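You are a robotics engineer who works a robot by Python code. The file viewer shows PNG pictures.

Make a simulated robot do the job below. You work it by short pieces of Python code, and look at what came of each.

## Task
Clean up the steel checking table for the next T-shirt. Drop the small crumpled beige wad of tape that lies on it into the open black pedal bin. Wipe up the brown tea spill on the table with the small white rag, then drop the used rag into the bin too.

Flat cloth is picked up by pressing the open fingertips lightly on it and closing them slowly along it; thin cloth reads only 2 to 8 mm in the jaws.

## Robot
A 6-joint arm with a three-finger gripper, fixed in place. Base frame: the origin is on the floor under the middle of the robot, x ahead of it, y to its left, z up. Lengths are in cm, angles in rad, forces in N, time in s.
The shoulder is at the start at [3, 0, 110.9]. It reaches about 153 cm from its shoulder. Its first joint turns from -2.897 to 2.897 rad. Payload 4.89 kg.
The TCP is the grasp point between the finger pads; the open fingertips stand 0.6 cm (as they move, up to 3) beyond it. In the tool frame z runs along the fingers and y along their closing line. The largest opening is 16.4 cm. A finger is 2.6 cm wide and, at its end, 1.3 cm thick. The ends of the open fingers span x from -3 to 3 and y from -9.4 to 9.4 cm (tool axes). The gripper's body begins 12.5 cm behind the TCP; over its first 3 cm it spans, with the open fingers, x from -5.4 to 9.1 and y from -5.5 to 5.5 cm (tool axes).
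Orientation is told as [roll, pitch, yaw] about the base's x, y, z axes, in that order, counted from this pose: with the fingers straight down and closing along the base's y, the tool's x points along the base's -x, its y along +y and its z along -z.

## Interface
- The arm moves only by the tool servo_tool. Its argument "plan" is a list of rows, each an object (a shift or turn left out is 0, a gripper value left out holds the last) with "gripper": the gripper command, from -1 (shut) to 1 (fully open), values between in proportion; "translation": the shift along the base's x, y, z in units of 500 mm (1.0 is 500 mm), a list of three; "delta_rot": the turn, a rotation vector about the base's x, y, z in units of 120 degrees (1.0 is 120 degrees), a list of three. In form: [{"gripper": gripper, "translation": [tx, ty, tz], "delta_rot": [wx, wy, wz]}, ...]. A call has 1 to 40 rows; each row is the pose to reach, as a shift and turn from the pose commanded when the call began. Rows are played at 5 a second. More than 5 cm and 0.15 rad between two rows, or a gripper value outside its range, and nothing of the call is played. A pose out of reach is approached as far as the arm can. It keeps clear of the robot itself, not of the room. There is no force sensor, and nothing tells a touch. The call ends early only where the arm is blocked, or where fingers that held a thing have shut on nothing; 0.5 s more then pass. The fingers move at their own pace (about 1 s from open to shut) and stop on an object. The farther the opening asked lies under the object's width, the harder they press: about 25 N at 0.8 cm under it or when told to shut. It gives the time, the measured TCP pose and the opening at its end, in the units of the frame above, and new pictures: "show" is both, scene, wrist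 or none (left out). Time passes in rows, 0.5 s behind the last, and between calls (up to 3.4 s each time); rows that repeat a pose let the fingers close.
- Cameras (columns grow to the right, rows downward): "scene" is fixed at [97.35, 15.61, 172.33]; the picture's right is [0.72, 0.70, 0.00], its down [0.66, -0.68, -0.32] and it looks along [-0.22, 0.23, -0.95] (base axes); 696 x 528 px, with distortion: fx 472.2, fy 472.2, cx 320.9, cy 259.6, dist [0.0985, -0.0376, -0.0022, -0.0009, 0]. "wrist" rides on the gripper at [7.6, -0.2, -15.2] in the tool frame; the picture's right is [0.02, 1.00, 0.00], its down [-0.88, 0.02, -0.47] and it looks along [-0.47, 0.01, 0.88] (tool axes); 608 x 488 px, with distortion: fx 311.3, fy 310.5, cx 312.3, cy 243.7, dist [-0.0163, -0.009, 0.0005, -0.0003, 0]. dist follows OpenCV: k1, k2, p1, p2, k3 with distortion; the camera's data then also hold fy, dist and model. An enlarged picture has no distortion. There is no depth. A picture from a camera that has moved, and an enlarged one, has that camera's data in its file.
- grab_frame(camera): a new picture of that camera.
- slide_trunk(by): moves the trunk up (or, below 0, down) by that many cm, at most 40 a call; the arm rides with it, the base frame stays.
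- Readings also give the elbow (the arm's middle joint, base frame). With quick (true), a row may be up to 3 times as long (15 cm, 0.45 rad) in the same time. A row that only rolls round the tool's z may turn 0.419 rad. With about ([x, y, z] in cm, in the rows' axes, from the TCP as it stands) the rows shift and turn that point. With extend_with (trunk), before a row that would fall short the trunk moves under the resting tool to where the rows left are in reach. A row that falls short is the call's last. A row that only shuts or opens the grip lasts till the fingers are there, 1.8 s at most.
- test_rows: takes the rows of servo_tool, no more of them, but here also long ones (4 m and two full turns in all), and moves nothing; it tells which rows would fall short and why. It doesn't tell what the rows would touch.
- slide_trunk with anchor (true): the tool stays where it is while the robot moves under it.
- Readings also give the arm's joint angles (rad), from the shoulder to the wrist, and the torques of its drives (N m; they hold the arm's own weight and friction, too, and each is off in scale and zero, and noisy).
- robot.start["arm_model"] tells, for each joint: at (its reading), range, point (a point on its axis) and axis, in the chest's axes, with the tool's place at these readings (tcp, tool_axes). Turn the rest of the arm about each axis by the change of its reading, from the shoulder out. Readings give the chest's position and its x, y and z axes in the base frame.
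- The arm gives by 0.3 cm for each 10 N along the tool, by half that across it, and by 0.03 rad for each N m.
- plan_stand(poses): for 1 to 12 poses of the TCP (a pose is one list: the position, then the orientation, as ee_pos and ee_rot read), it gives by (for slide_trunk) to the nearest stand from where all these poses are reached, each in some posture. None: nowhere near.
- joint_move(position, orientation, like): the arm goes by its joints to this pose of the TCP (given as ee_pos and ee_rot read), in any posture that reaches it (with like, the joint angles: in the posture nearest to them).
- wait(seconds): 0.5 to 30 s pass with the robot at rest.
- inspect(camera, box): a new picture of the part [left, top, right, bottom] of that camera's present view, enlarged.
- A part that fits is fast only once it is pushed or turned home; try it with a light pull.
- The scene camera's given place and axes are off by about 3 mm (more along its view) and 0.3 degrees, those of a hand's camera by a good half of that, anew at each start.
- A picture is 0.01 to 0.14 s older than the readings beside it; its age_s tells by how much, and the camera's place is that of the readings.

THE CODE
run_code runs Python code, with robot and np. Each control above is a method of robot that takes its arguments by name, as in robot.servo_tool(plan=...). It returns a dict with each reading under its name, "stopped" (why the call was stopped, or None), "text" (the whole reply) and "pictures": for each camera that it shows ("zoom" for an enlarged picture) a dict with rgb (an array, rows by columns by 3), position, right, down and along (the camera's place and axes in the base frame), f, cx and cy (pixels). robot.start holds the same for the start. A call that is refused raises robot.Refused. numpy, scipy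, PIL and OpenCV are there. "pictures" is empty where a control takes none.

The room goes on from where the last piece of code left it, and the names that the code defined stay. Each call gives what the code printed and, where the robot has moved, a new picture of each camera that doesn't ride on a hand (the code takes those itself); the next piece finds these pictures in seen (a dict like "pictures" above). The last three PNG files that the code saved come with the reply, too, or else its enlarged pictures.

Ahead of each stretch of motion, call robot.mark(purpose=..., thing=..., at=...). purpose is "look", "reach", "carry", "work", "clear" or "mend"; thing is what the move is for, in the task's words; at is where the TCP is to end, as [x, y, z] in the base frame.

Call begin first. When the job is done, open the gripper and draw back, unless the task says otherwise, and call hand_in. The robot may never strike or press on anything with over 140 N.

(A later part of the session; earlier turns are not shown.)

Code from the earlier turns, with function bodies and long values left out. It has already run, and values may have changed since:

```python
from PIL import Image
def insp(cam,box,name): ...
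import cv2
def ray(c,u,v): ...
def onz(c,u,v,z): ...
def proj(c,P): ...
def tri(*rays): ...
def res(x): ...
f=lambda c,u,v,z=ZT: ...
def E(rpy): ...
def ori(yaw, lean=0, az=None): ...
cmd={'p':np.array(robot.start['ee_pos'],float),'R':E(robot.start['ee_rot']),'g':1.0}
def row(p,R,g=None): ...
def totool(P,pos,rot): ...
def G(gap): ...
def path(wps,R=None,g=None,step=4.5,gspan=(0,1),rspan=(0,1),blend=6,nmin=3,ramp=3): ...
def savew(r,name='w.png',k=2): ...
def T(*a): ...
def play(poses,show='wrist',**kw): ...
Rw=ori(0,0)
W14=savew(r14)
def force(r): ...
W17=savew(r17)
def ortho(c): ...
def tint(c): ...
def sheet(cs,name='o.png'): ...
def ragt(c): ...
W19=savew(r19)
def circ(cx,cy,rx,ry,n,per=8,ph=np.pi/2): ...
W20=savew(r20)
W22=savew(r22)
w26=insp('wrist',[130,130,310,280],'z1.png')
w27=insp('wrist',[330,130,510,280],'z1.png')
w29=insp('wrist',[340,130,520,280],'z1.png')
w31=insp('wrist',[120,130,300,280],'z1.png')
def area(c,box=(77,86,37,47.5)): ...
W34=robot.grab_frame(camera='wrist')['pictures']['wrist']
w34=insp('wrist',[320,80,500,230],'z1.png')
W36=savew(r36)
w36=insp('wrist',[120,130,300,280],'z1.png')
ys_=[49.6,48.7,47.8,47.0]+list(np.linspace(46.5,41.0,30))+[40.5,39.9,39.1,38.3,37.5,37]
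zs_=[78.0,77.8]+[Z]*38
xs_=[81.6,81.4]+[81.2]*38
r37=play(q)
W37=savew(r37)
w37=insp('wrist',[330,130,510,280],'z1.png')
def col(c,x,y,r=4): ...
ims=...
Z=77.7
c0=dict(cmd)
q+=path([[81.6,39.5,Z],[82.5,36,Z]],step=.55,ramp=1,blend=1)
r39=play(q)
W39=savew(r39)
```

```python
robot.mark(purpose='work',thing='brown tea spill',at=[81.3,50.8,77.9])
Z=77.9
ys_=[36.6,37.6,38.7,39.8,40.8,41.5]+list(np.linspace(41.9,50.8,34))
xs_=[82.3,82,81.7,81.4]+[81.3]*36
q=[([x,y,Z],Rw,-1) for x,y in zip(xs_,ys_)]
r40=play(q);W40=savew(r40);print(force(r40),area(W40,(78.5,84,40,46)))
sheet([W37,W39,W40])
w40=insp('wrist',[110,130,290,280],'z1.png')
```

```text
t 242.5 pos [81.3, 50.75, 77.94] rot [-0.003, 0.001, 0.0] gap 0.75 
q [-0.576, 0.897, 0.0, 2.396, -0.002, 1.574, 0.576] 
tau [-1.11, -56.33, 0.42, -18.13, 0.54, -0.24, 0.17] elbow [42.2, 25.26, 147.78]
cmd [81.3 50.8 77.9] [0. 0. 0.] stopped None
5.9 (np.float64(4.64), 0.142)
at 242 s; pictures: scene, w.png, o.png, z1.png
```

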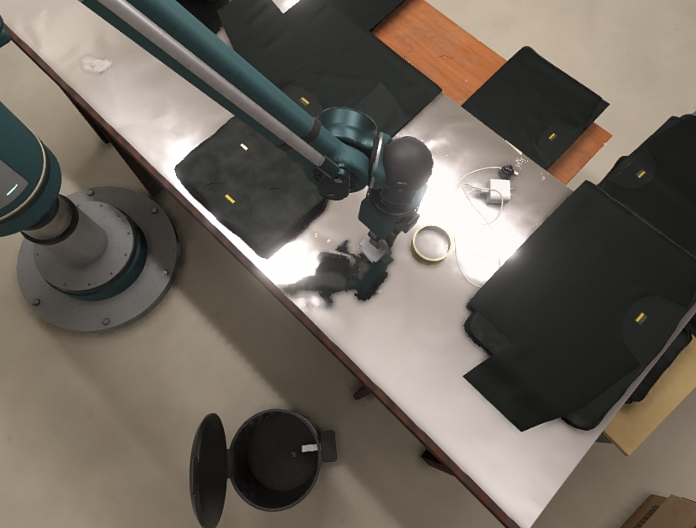

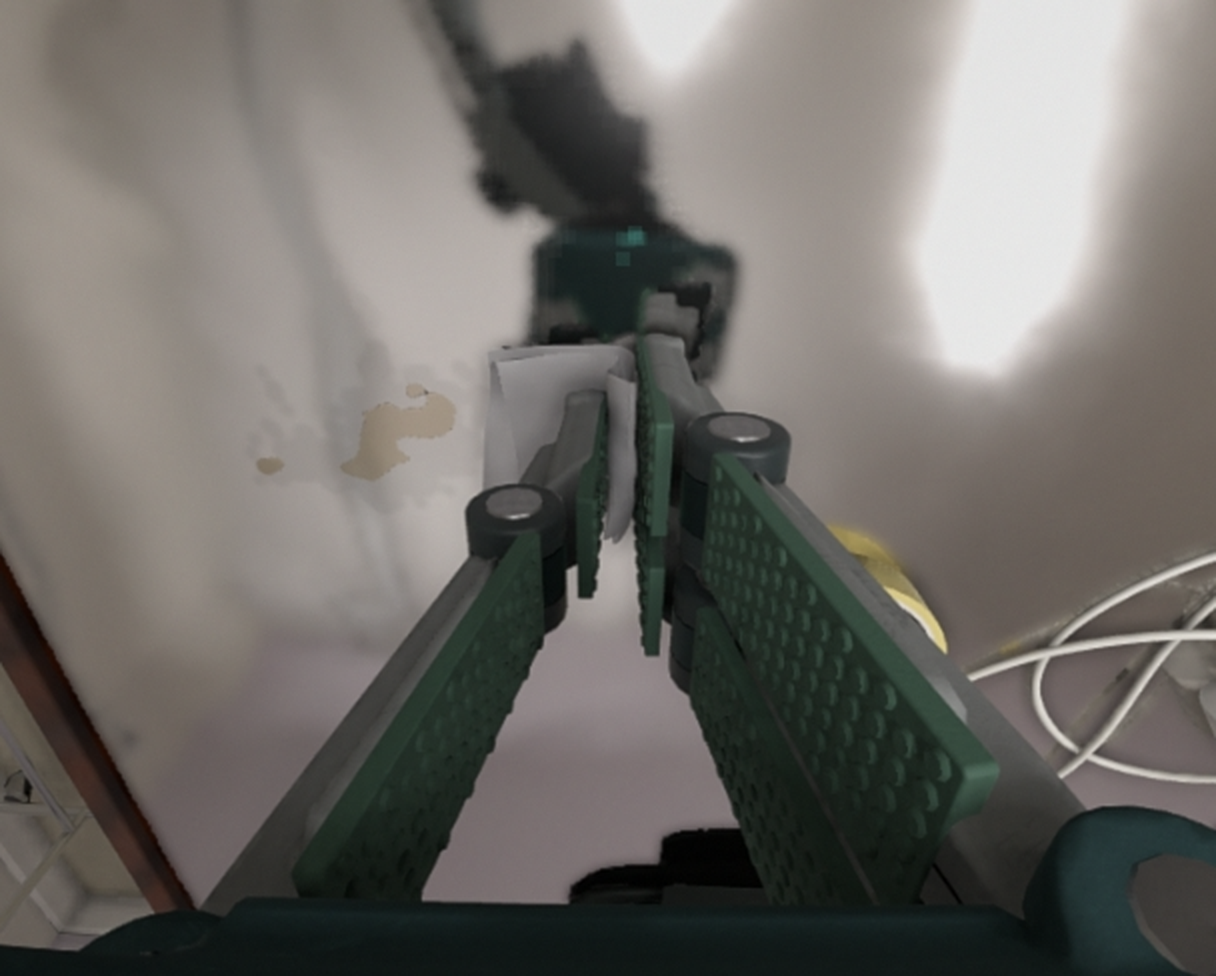

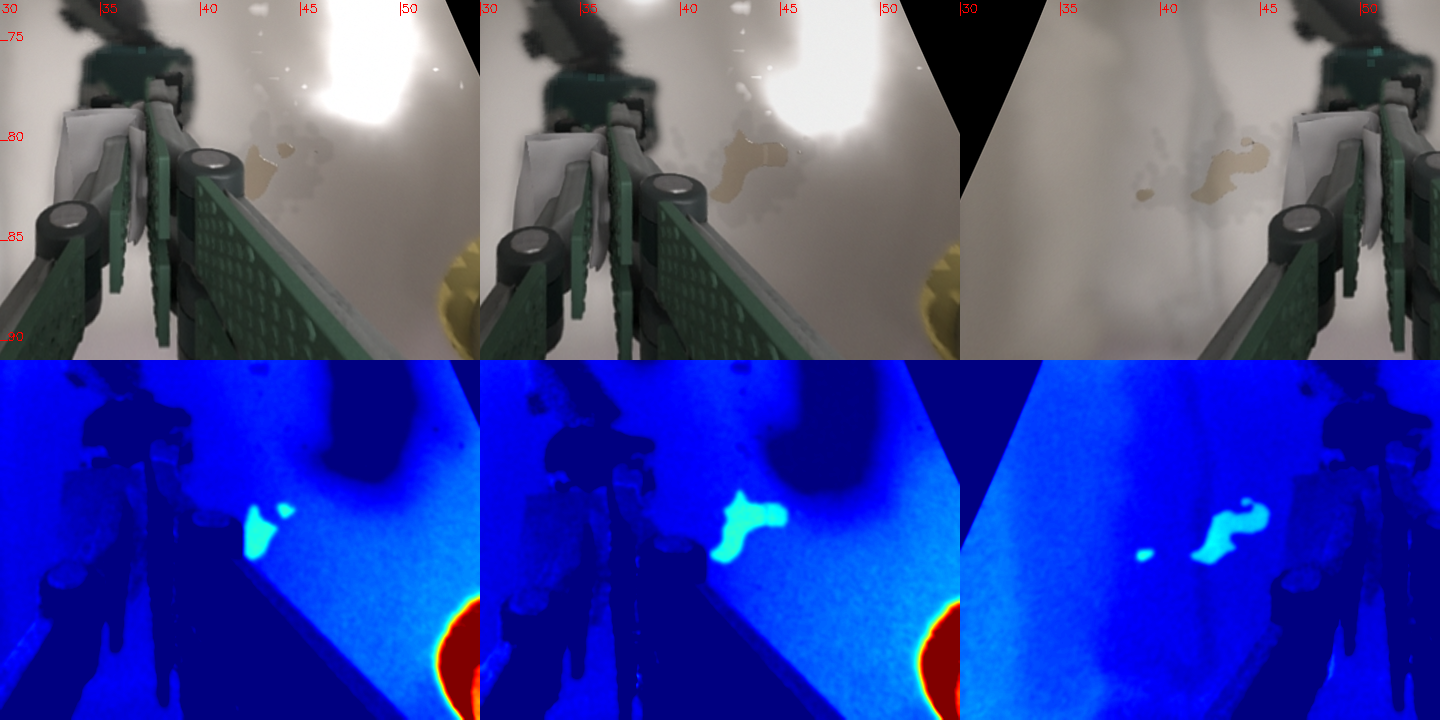

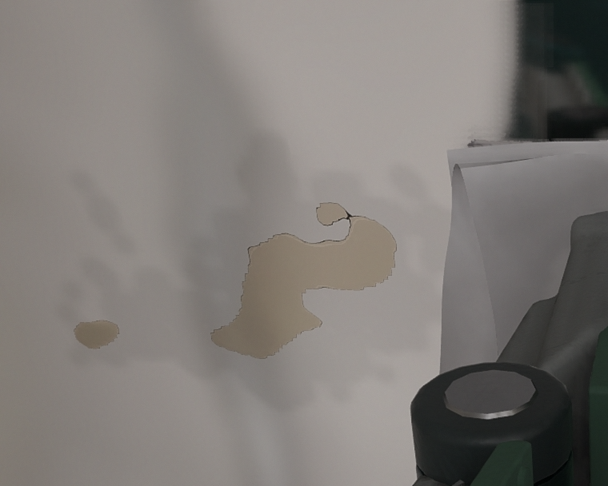

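```python
robot.mark(purpose='work',thing='brown tea spill',at=[82.2,34.5,77.85])
Z=77.85
q=path([[81.3,51.2,82.8]],step=1.6,ramp=1)
q+=[([x,y,z],Rw,-1) for x,y,z in((81.3,50.9,82.2),(81.4,50.1,81.4),(81.6,49.1,80.6),(81.8,48.1,79.7),(82,47.2,78.9),(82.2,46.5,78.3),(82.2,45.9,Z))]
q+=[([82.2,y,Z],Rw,-1) for y in np.linspace(45.5,41.0,40-len(q))]
r41=play(q,show='none')
q=[([82.2,y,Z],Rw,-1) for y in list(np.linspace(40.83,37,22))+[36.7,36.3,35.8,35.3,34.8,34.5]]
r42=play(q);W42=savew(r42);print(force(r42),area(W42,(78.5,84,40,46)))
sheet([W39,W40,W42])
w42=insp('wrist',[340,110,520,260],'z1.png')
```

```text
t 250.9 pos [82.08, 41.15, 77.93] rot [0.005, 0.002, 0.0] gap 0.75 
q [-0.476, 0.852, 0.0, 2.456, 0.005, 1.569, 0.475] 
tau [2.78, -53.85, 0.15, -16.06, -0.61, 0.1, 0.13] elbow [42.61, 20.77, 149.88]
cmd [82.2  41.   77.85] [0. 0. 0.] stopped None
t 256.7 pos [82.26, 34.68, 77.96] rot [0.005, 0.002, 0.0] gap 0.75 
q [-0.41, 0.822, 0.0, 2.494, 0.005, 1.569, 0.408] 
tau [1.43, -52.85, 0.21, -16.24, -0.54, 0.31, 0.09] elbow [42.68, 16.94, 151.46]
cmd [82.2  34.5  77.85] [0. 0. 0.] stopped None
6.3 (np.float64(6.2), 0.15)
at 258 s; pictures: scene, w.png, o.png, z1.png
```

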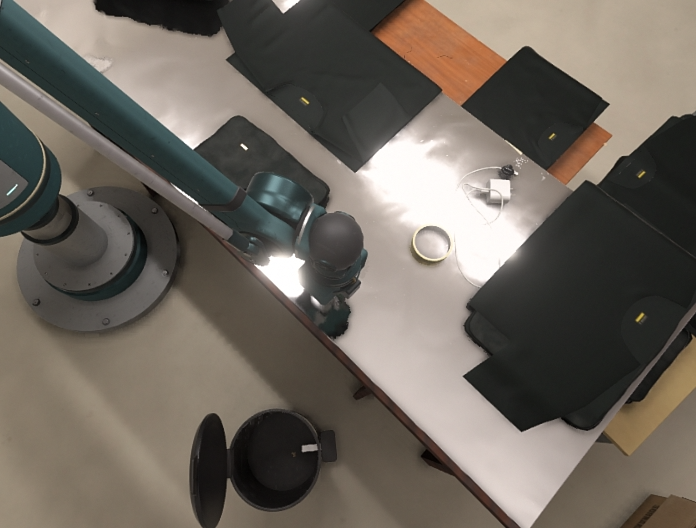

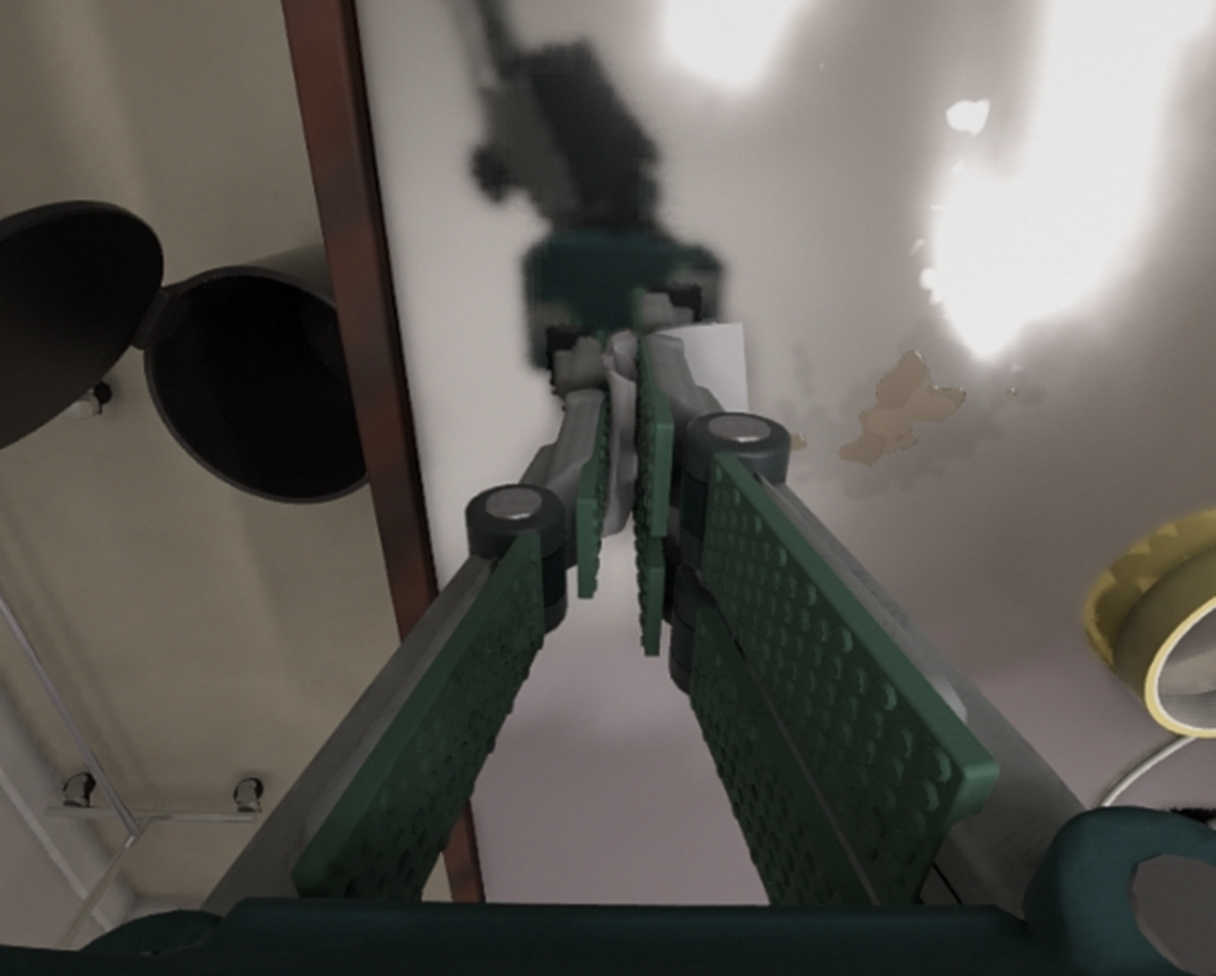

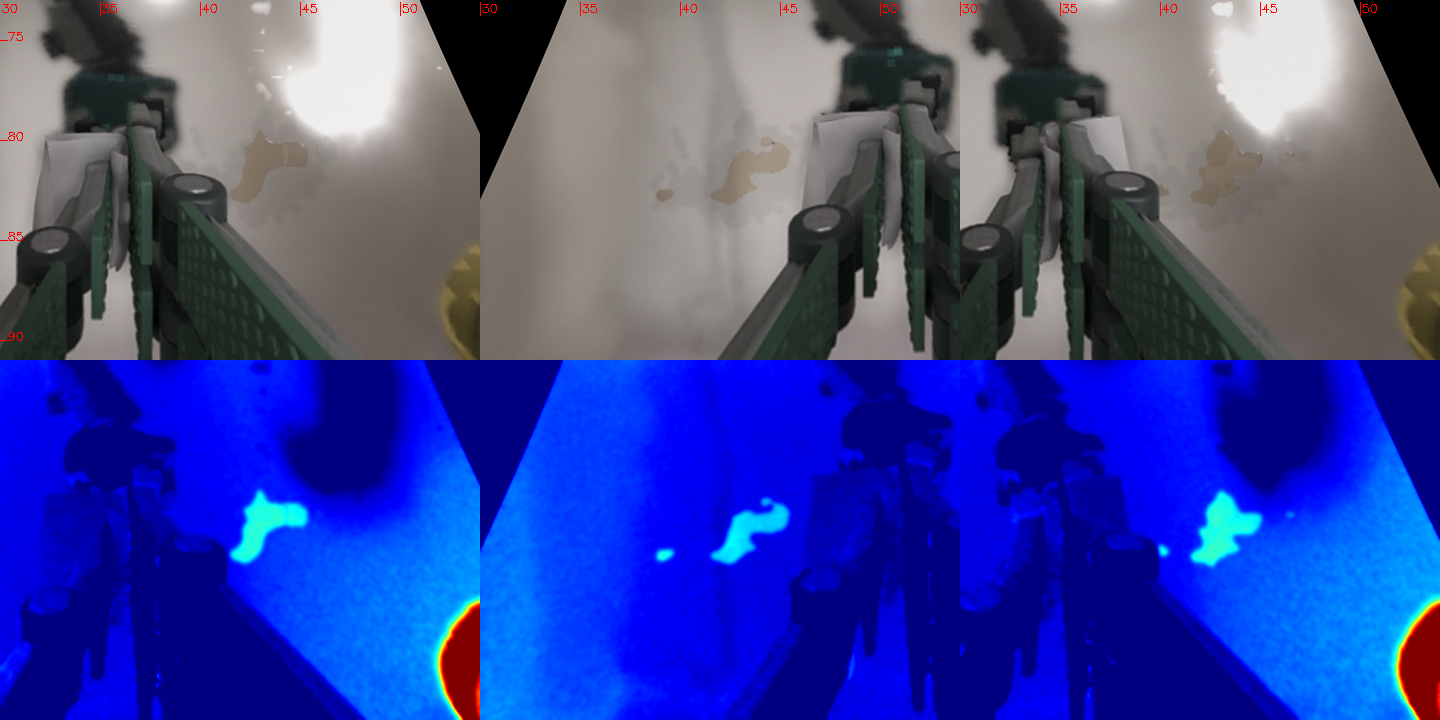

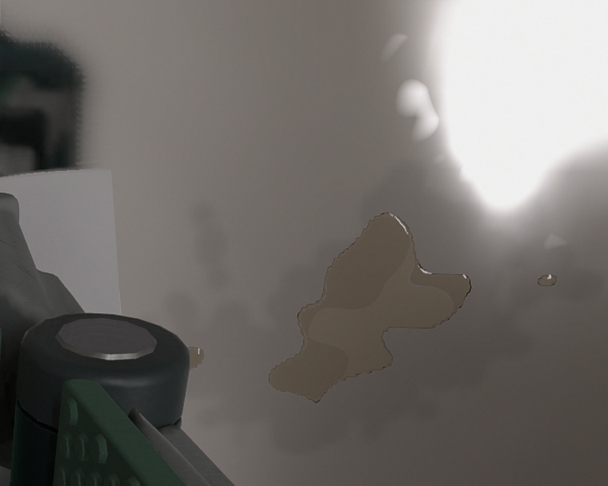

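```python
robot.mark(purpose='work',thing='brown tea spill',at=[81.9,41.3,78.15])
Z=78.15
q=path([[82.1,35.5,Z],[81.9,41.3,Z]],step=.9,ramp=1,blend=.5)
r43=play(q);print(force(r43))
robot.wait(seconds=30)
wa=insp('wrist',[250,130,430,280],'z2.png')
robot.wait(seconds=30)
Wb=robot.grab_frame(camera='wrist')['pictures']['wrist'];print(ragt(W42),ragt(r43['pictures']['wrist']),ragt(Wb))
robot.mark(purpose='work',thing='brown tea spill',at=[83,37.5,83.5])
q=path([[81.9,41.3,83],[83,37.5,83.5]],step=1.0,ramp=2,blend=1.5)
r44=play(q);W44=savew(r44);print(area(W44,(78.5,84,40,46)))
sheet([W40,W42,W44])
w44=insp('wrist',[310,100,470,230],'z1.png')
```

```text
t 259.7 pos [81.97, 41.27, 78.1] rot [-0.001, 0.004, -0.001] gap 0.73 
q [-0.482, 0.848, 0.0, 2.454, 0.0, 1.574, 0.482] 
tau [0.28, -56.89, 0.89, -18.88, 0.17, 0.02, 0.03] elbow [42.54, 20.59, 150.08]
cmd [81.9  41.3  78.15] [0. 0. 0.] stopped None
0.8
0.017 0.046 0.018
t 322.4 pos [82.86, 37.43, 83.43] rot [0.0, 0.002, -0.001] gap 0.73 
q [-0.438, 0.77, 0.0, 2.4, 0.003, 1.573, 0.438] 
tau [-0.33, -55.39, 0.59, -20.73, 0.06, 0.1, 0.08] elbow [40.37, 17.69, 153.52]
cmd [83.  37.5 83.5] [0. 0. 0.] stopped None
(np.float64(6.08), 0.128)
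at 323 s; pictures: scene, w.png, o.png, z1.png
```

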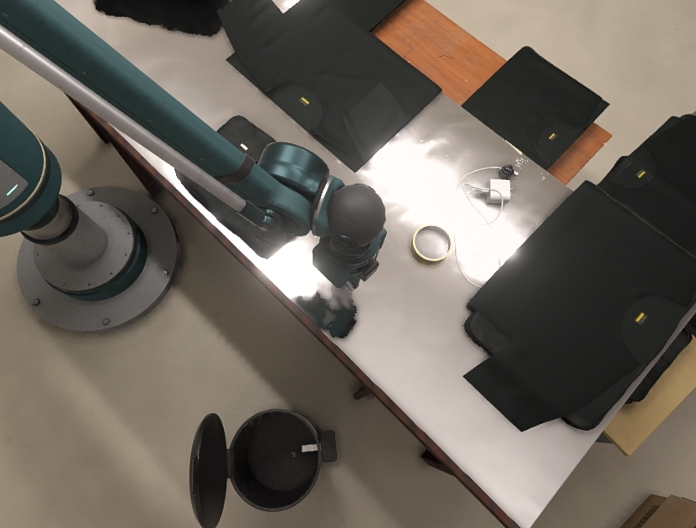

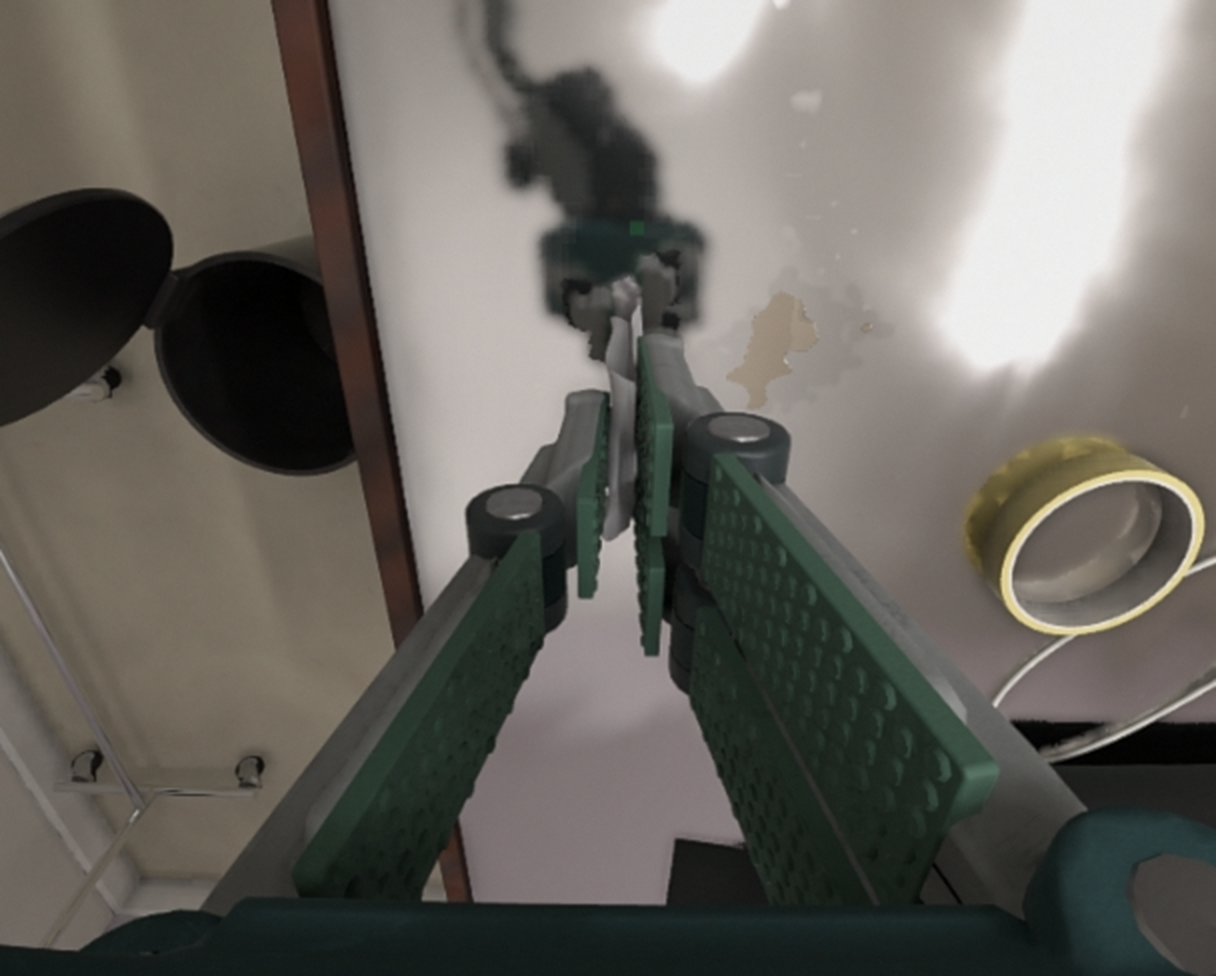

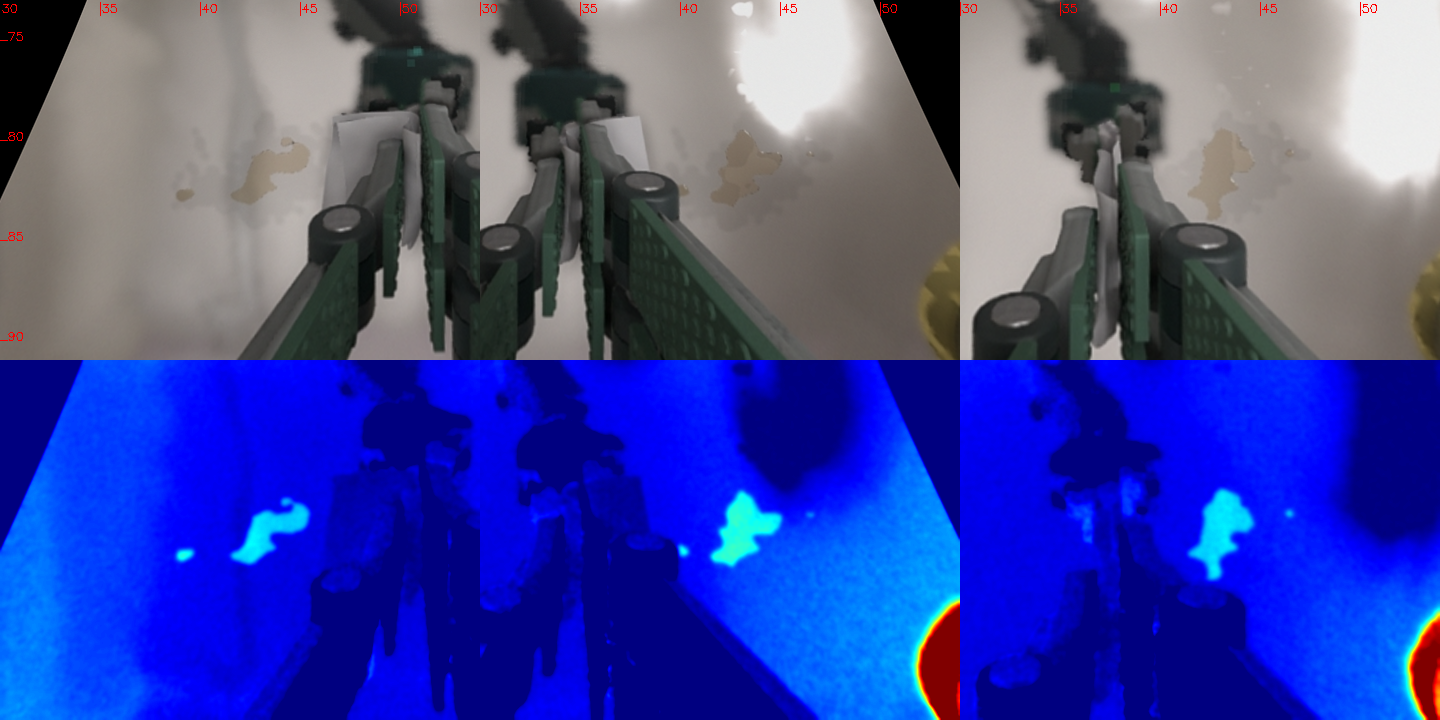

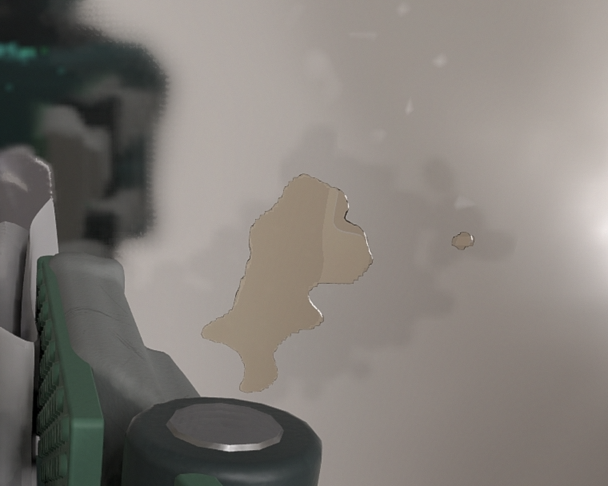

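```python
a=r43['pictures']['wrist']['rgb'][130:280,250:430];b=Wb['rgb'][130:280,250:430]
Image.fromarray(cv2.resize(np.hstack([a,b]),None,fx=4,fy=4,interpolation=cv2.INTER_CUBIC)).save('o.png')
Image.fromarray(wa['rgb']).save('z2.png')
w44b=insp('wrist',[355,135,445,210],'z1.png')
```

```text
at 323 s; pictures: o.png, z2.png, z1.png
```

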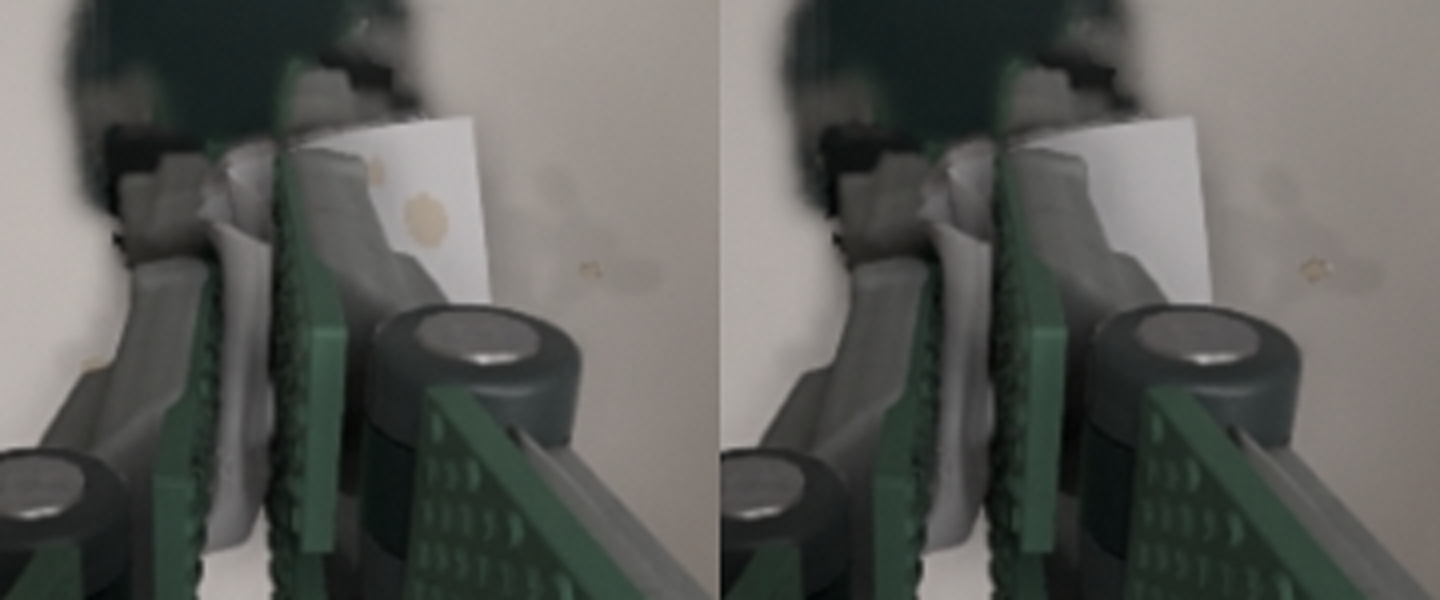

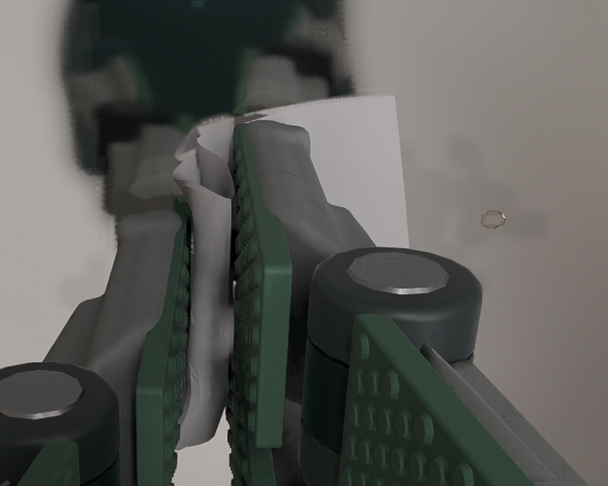

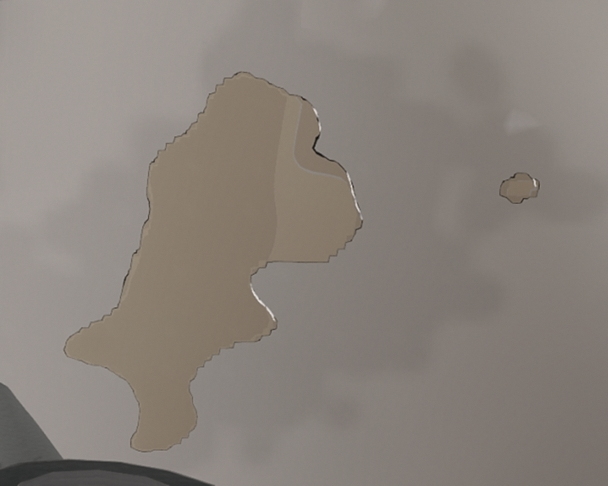

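```python
robot.mark(purpose='work',thing='brown tea spill',at=[81.7,43.6,78.2])
q=[([x,y,z],Rw,-1) for x,y,z in((82.6,37.9,82.9),(82.1,38.7,82.1),(81.8,39.5,81.4),(81.7,40.5,80.6),(81.7,41.5,79.7),(81.7,42.4,78.9),(81.7,43.1,78.3),(81.7,43.4,78.0))]
q+=[([81.7,43.5,78.1],Rw,G(2.2)),([81.7,43.6,78.17],Rw,G(3.4)),([81.7,43.7,78.2],Rw,G(4.2))]
r45=play(q);W45=savew(r45);print(force(r45))
w45=insp('wrist',[200,130,400,290],'z1.png')
s45=insp('scene',[315,230,395,305],'z2.png')
```

```text
t 325.0 pos [81.6, 43.73, 78.22] rot [-0.004, -0.001, 0.0] gap 4.19 
q [-0.51, 0.857, 0.0, 2.442, -0.003, 1.573, 0.51] 
tau [1.36, -55.24, 0.18, -18.48, -0.15, -0.13, 0.09] elbow [42.13, 21.49, 149.9]
cmd [81.7 43.7 78.2] [0. 0. 0.] stopped None
2.6
at 325 s; pictures: scene, w.png, z1.png, z2.png
```

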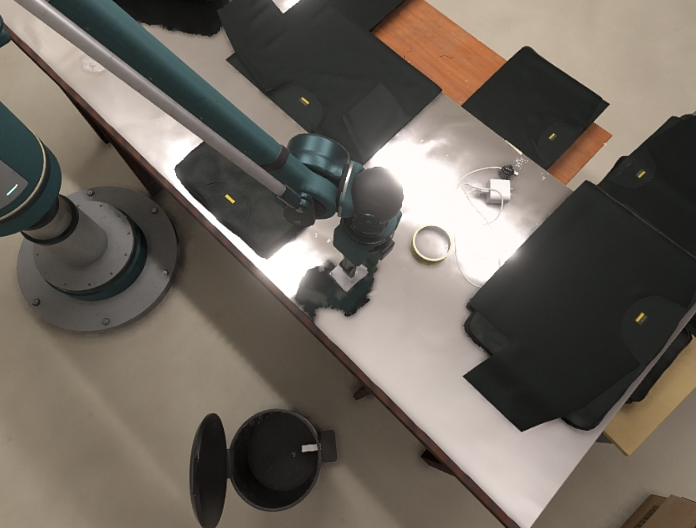

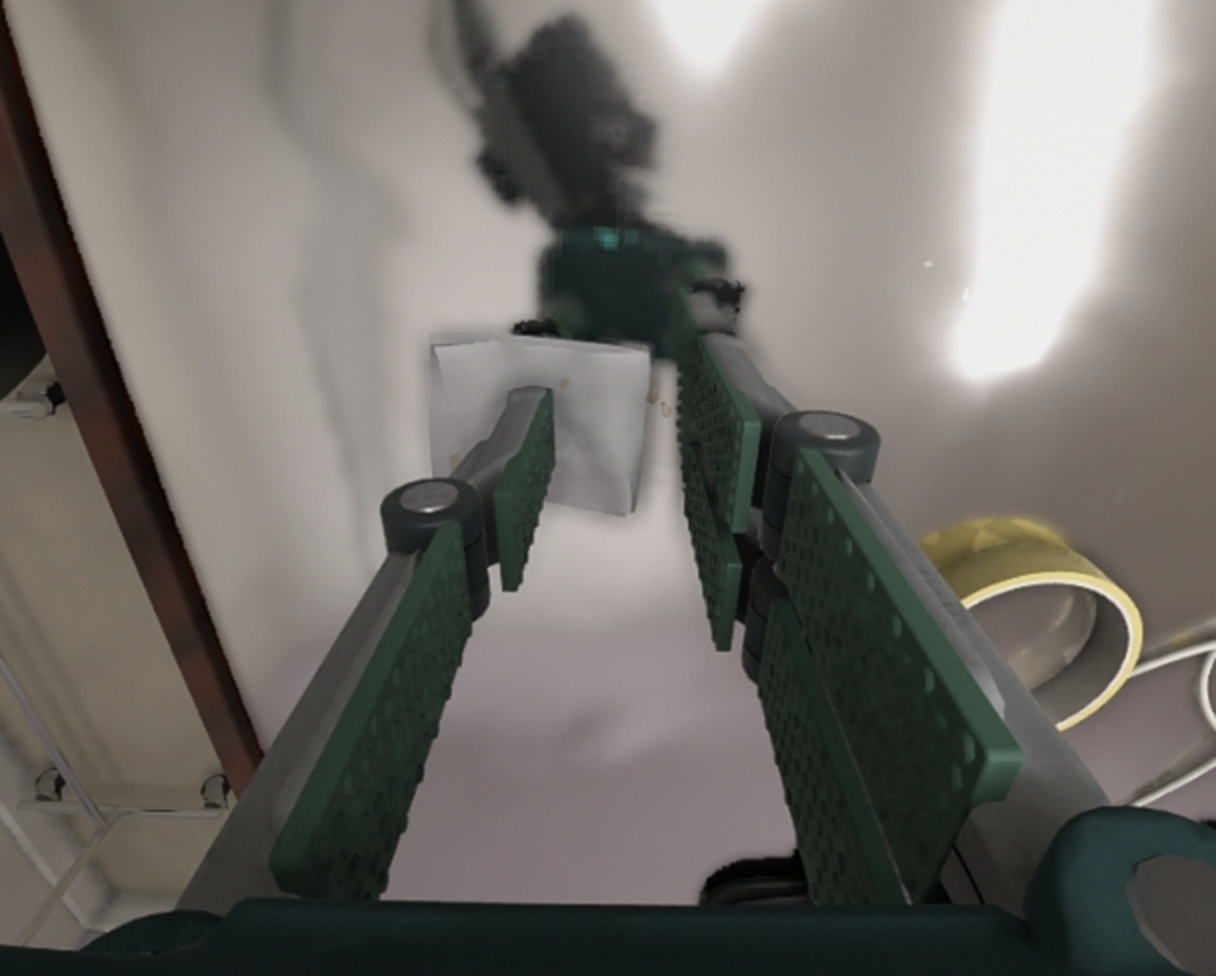

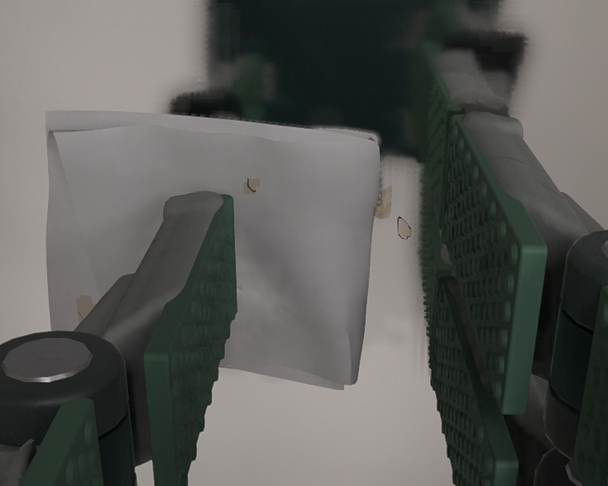

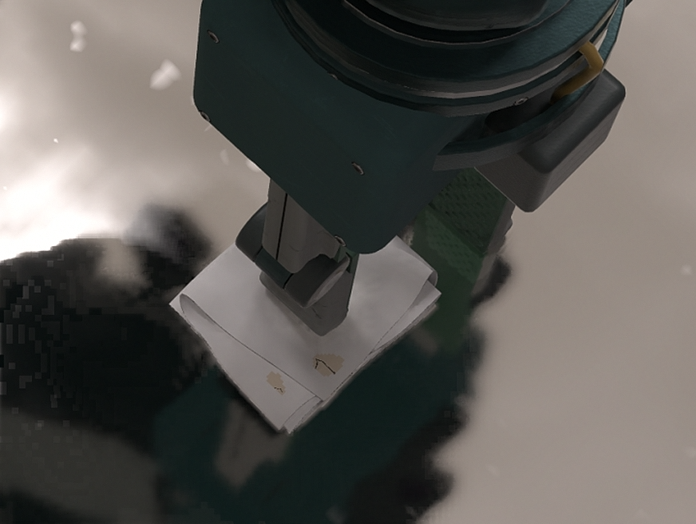

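```python
robot.wait(seconds=10)
w46=insp('wrist',[200,130,400,290],'z2.png')
robot.mark(purpose='work',thing='brown tea spill',at=[81.5,36.5,78.1])
g=G(4.2)
q=path([[81.7,46.4,78.08]],step=.45,ramp=1)
c0=dict(cmd);cmd['p']=q[-1][0];q+=path([[81.7,39,78.08]],step=.45,ramp=1);cmd.update(c0);print(len(q))
r47=play(q);W47=r47['pictures']['wrist'];print(force(r47),area(W47,(78.5,84,40,46)))
savew(r47)
w47=insp('wrist',[300,130,480,280],'z1.png')
```

```text
26
t 340.6 pos [81.64, 39.18, 78.2] rot [-0.002, -0.001, 0.0] gap 4.19 
q [-0.463, 0.834, 0.0, 2.471, -0.002, 1.571, 0.463] 
tau [1.24, -54.2, 0.28, -17.79, -0.18, 0.06, 0.08] elbow [42.31, 19.48, 150.99]
cmd [81.7  39.   78.08] [0. 0. 0.] stopped None
3.0 (np.float64(0.81), 0.143)
at 341 s; pictures: scene, z2.png, w.png, z1.png
```

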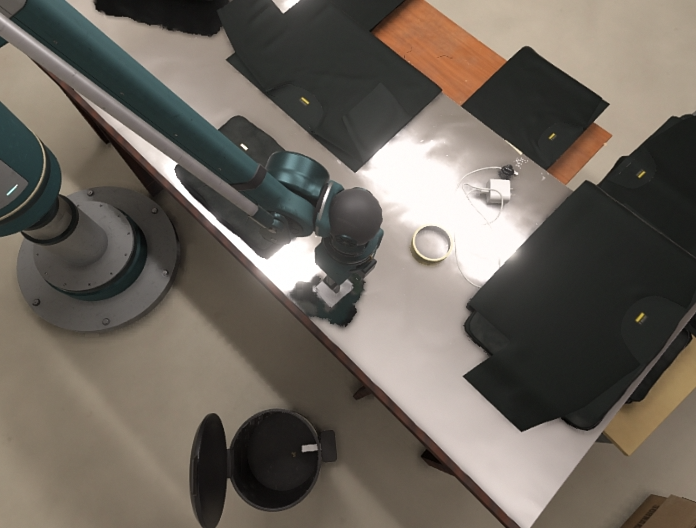

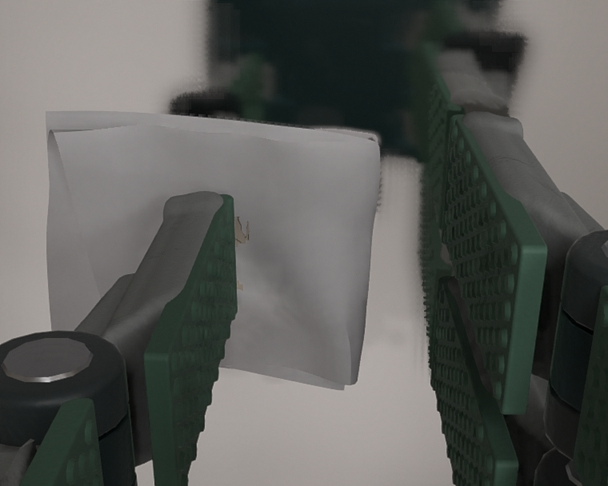

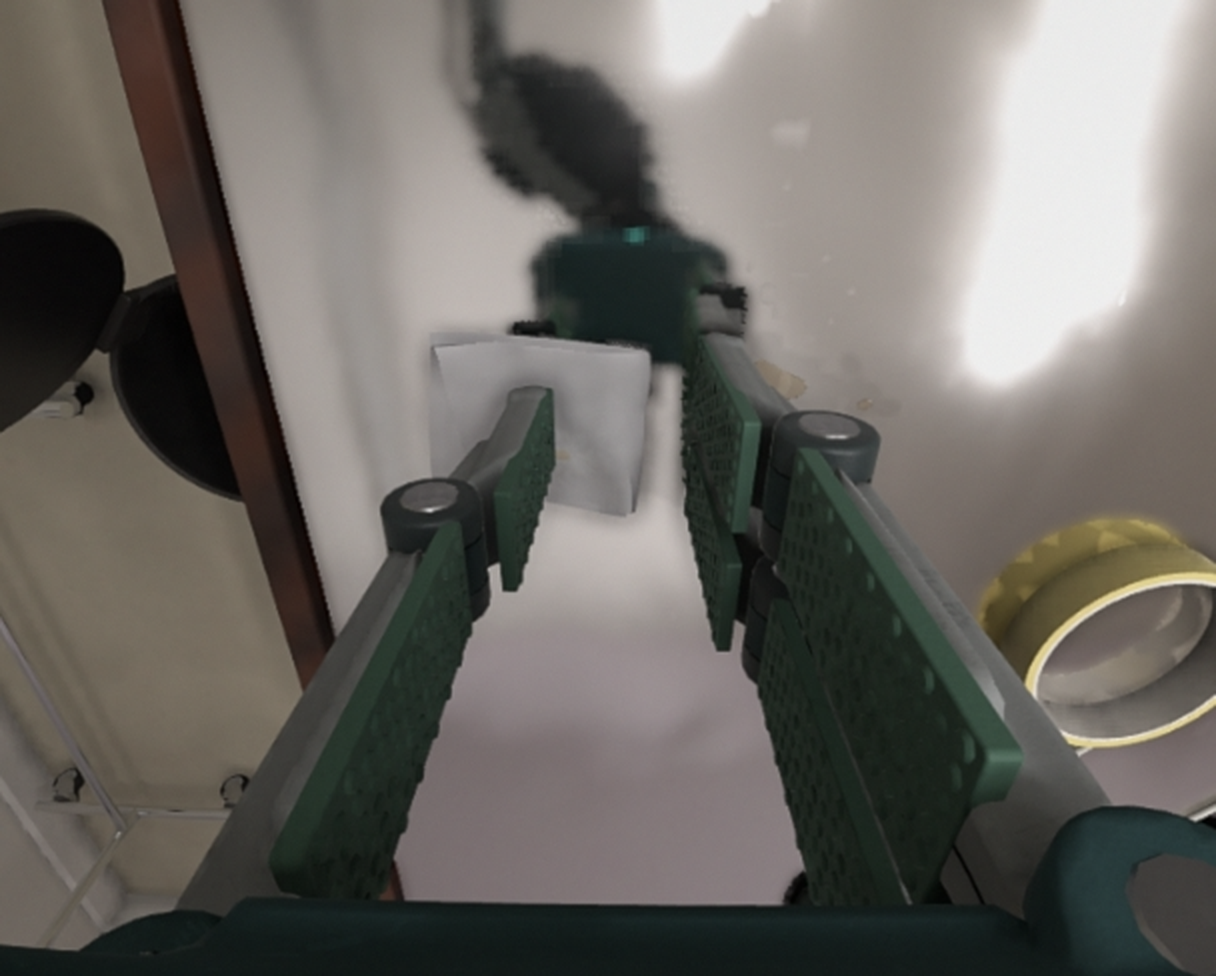

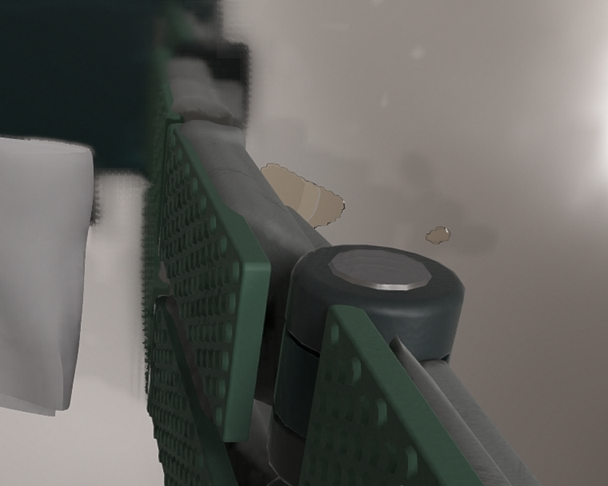

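```python
print('speck on rag',T((s45,276,382),(w45,86,307)),'rag corner',T((s45,169,303),(w45,46,111)))
robot.mark(purpose='reach',thing='small white rag',at=[81.6,37.6,77.85])
g=G(4.2)
q=[([81.7,39.0,78.9],Rw,g),([81.65,38.0,79.1],Rw,G(3.9)),([81.6,36.85,78.8],Rw,G(3.9)),([81.6,36.8,78.3],Rw,G(3.9)),([81.6,36.8,78.0],Rw,G(3.9))]
q+=[([81.6,36.8+.2*k,z],Rw,G(gg)) for k,(gg,z) in enumerate(((3.1,78.0),(2.3,77.97),(1.5,77.9),(0,77.85)),1)]
q+=[q[-1]]
r48=play(q);W48=savew(r48);print(force(r48))
s48=insp('scene',[295,245,385,325],'z1.png')
```

```text
speck on rag (array([82.48, 38.28, 75.76]), array([0.15, 0.15])) rag corner (array([78.42, 37.88, 75.52]), array([0.19, 0.19]))
t 343.0 pos [81.41, 37.7, 77.96] rot [-0.002, 0.004, -0.001] gap 0.22 
q [-0.447, 0.829, 0.0, 2.484, 0.002, 1.574, 0.449] 
tau [1.11, -53.15, 0.43, -15.76, -0.31, 0.48, 0.16] elbow [42.57, 18.84, 151.25]
cmd [81.6  37.6  77.85] [0. 0. 0.] stopped None
8.3
at 343 s; pictures: scene, w.png, z1.png
```

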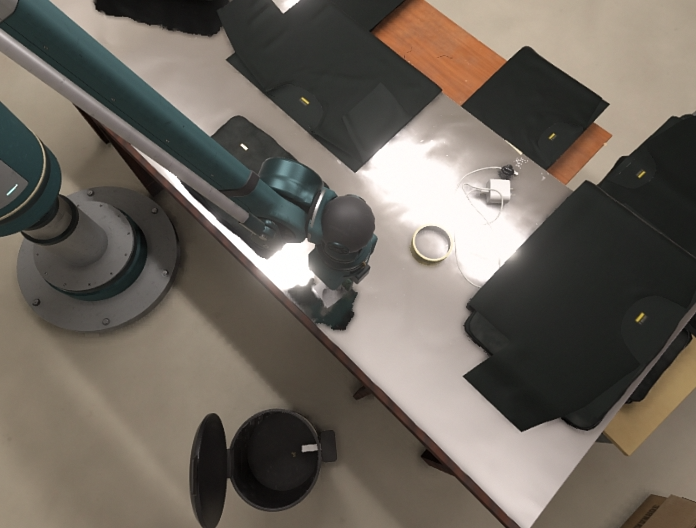

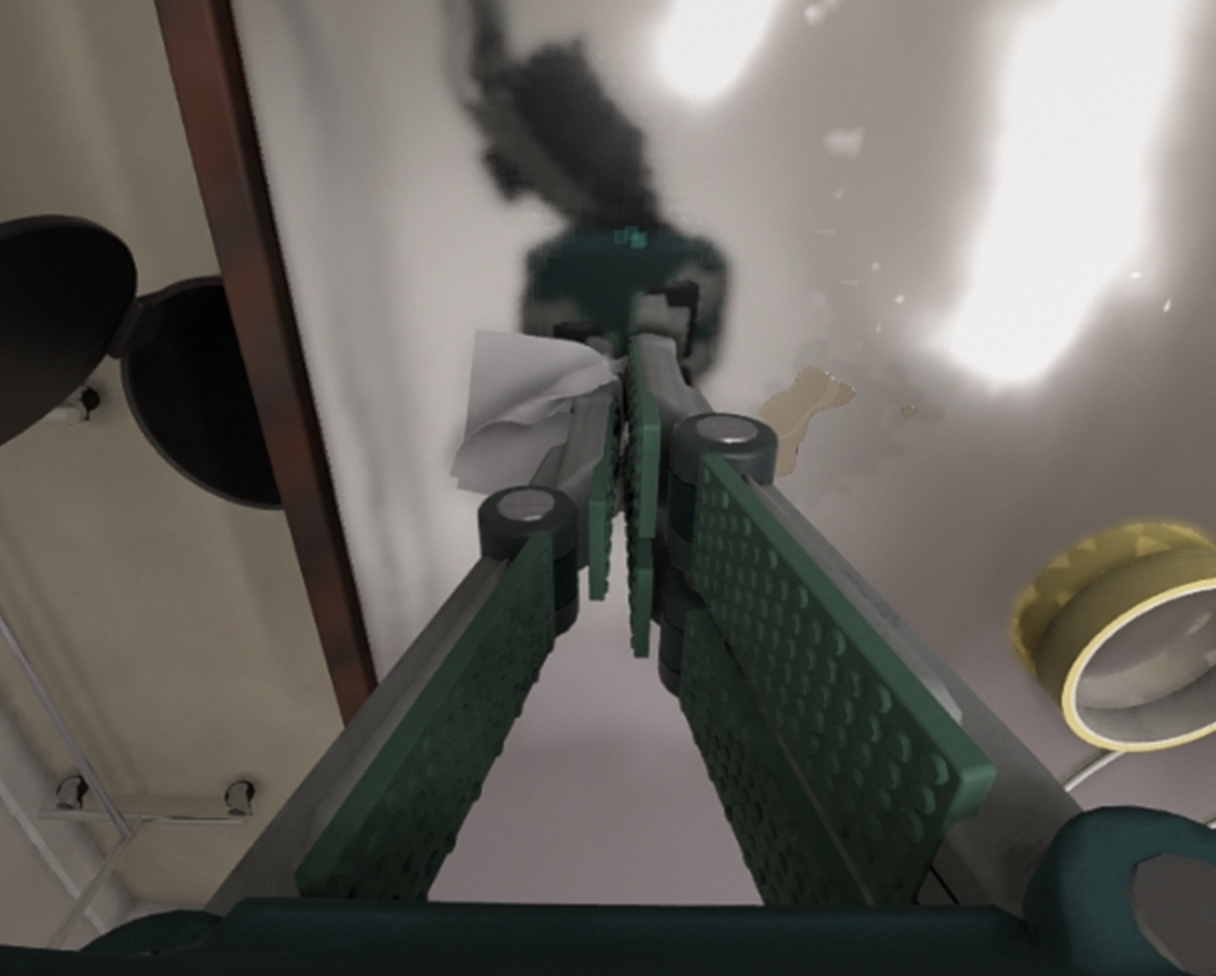

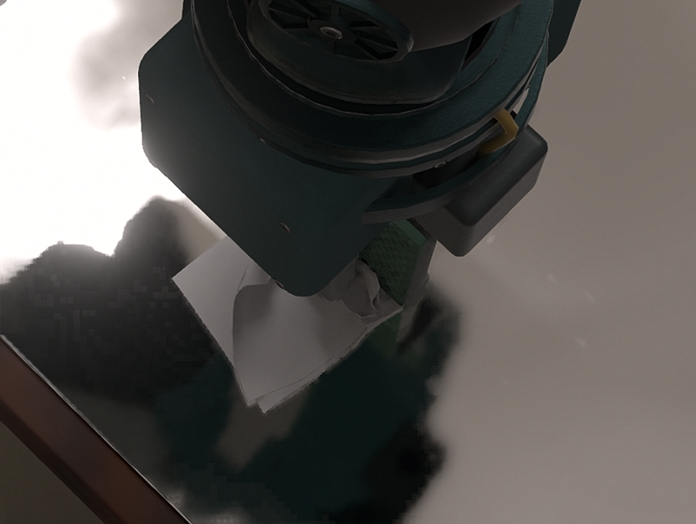

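```python
w48=insp('wrist',[215,145,365,275],'z2.png')
robot.mark(purpose='carry',thing='used small white rag',at=[96.7,1.5,48])
q=path([[81.6,37.4,82],[83,35,88]],step=1.8,ramp=2,blend=2)
r49=play(q);W49=savew(r49);print(area(W49,(78.5,84.5,40,46)))
s49=insp('scene',[295,235,395,335],'z1.png')
w49=insp('wrist',[280,110,460,260],'z2.png')
```

```text
t 344.9 pos [82.94, 34.95, 87.95] rot [-0.003, 0.006, -0.001] gap 0.2 
q [-0.412, 0.705, 0.0, 2.347, 0.0, 1.576, 0.414] 
tau [-0.5, -53.52, 0.21, -21.0, 0.03, -0.09, 0.12] elbow [38.23, 15.41, 156.15]
cmd [83. 35. 88.] [0. 0. 0.] stopped None
(np.float64(3.9), 0.132)
at 347 s; pictures: scene, w.png, z1.png, z2.png
```

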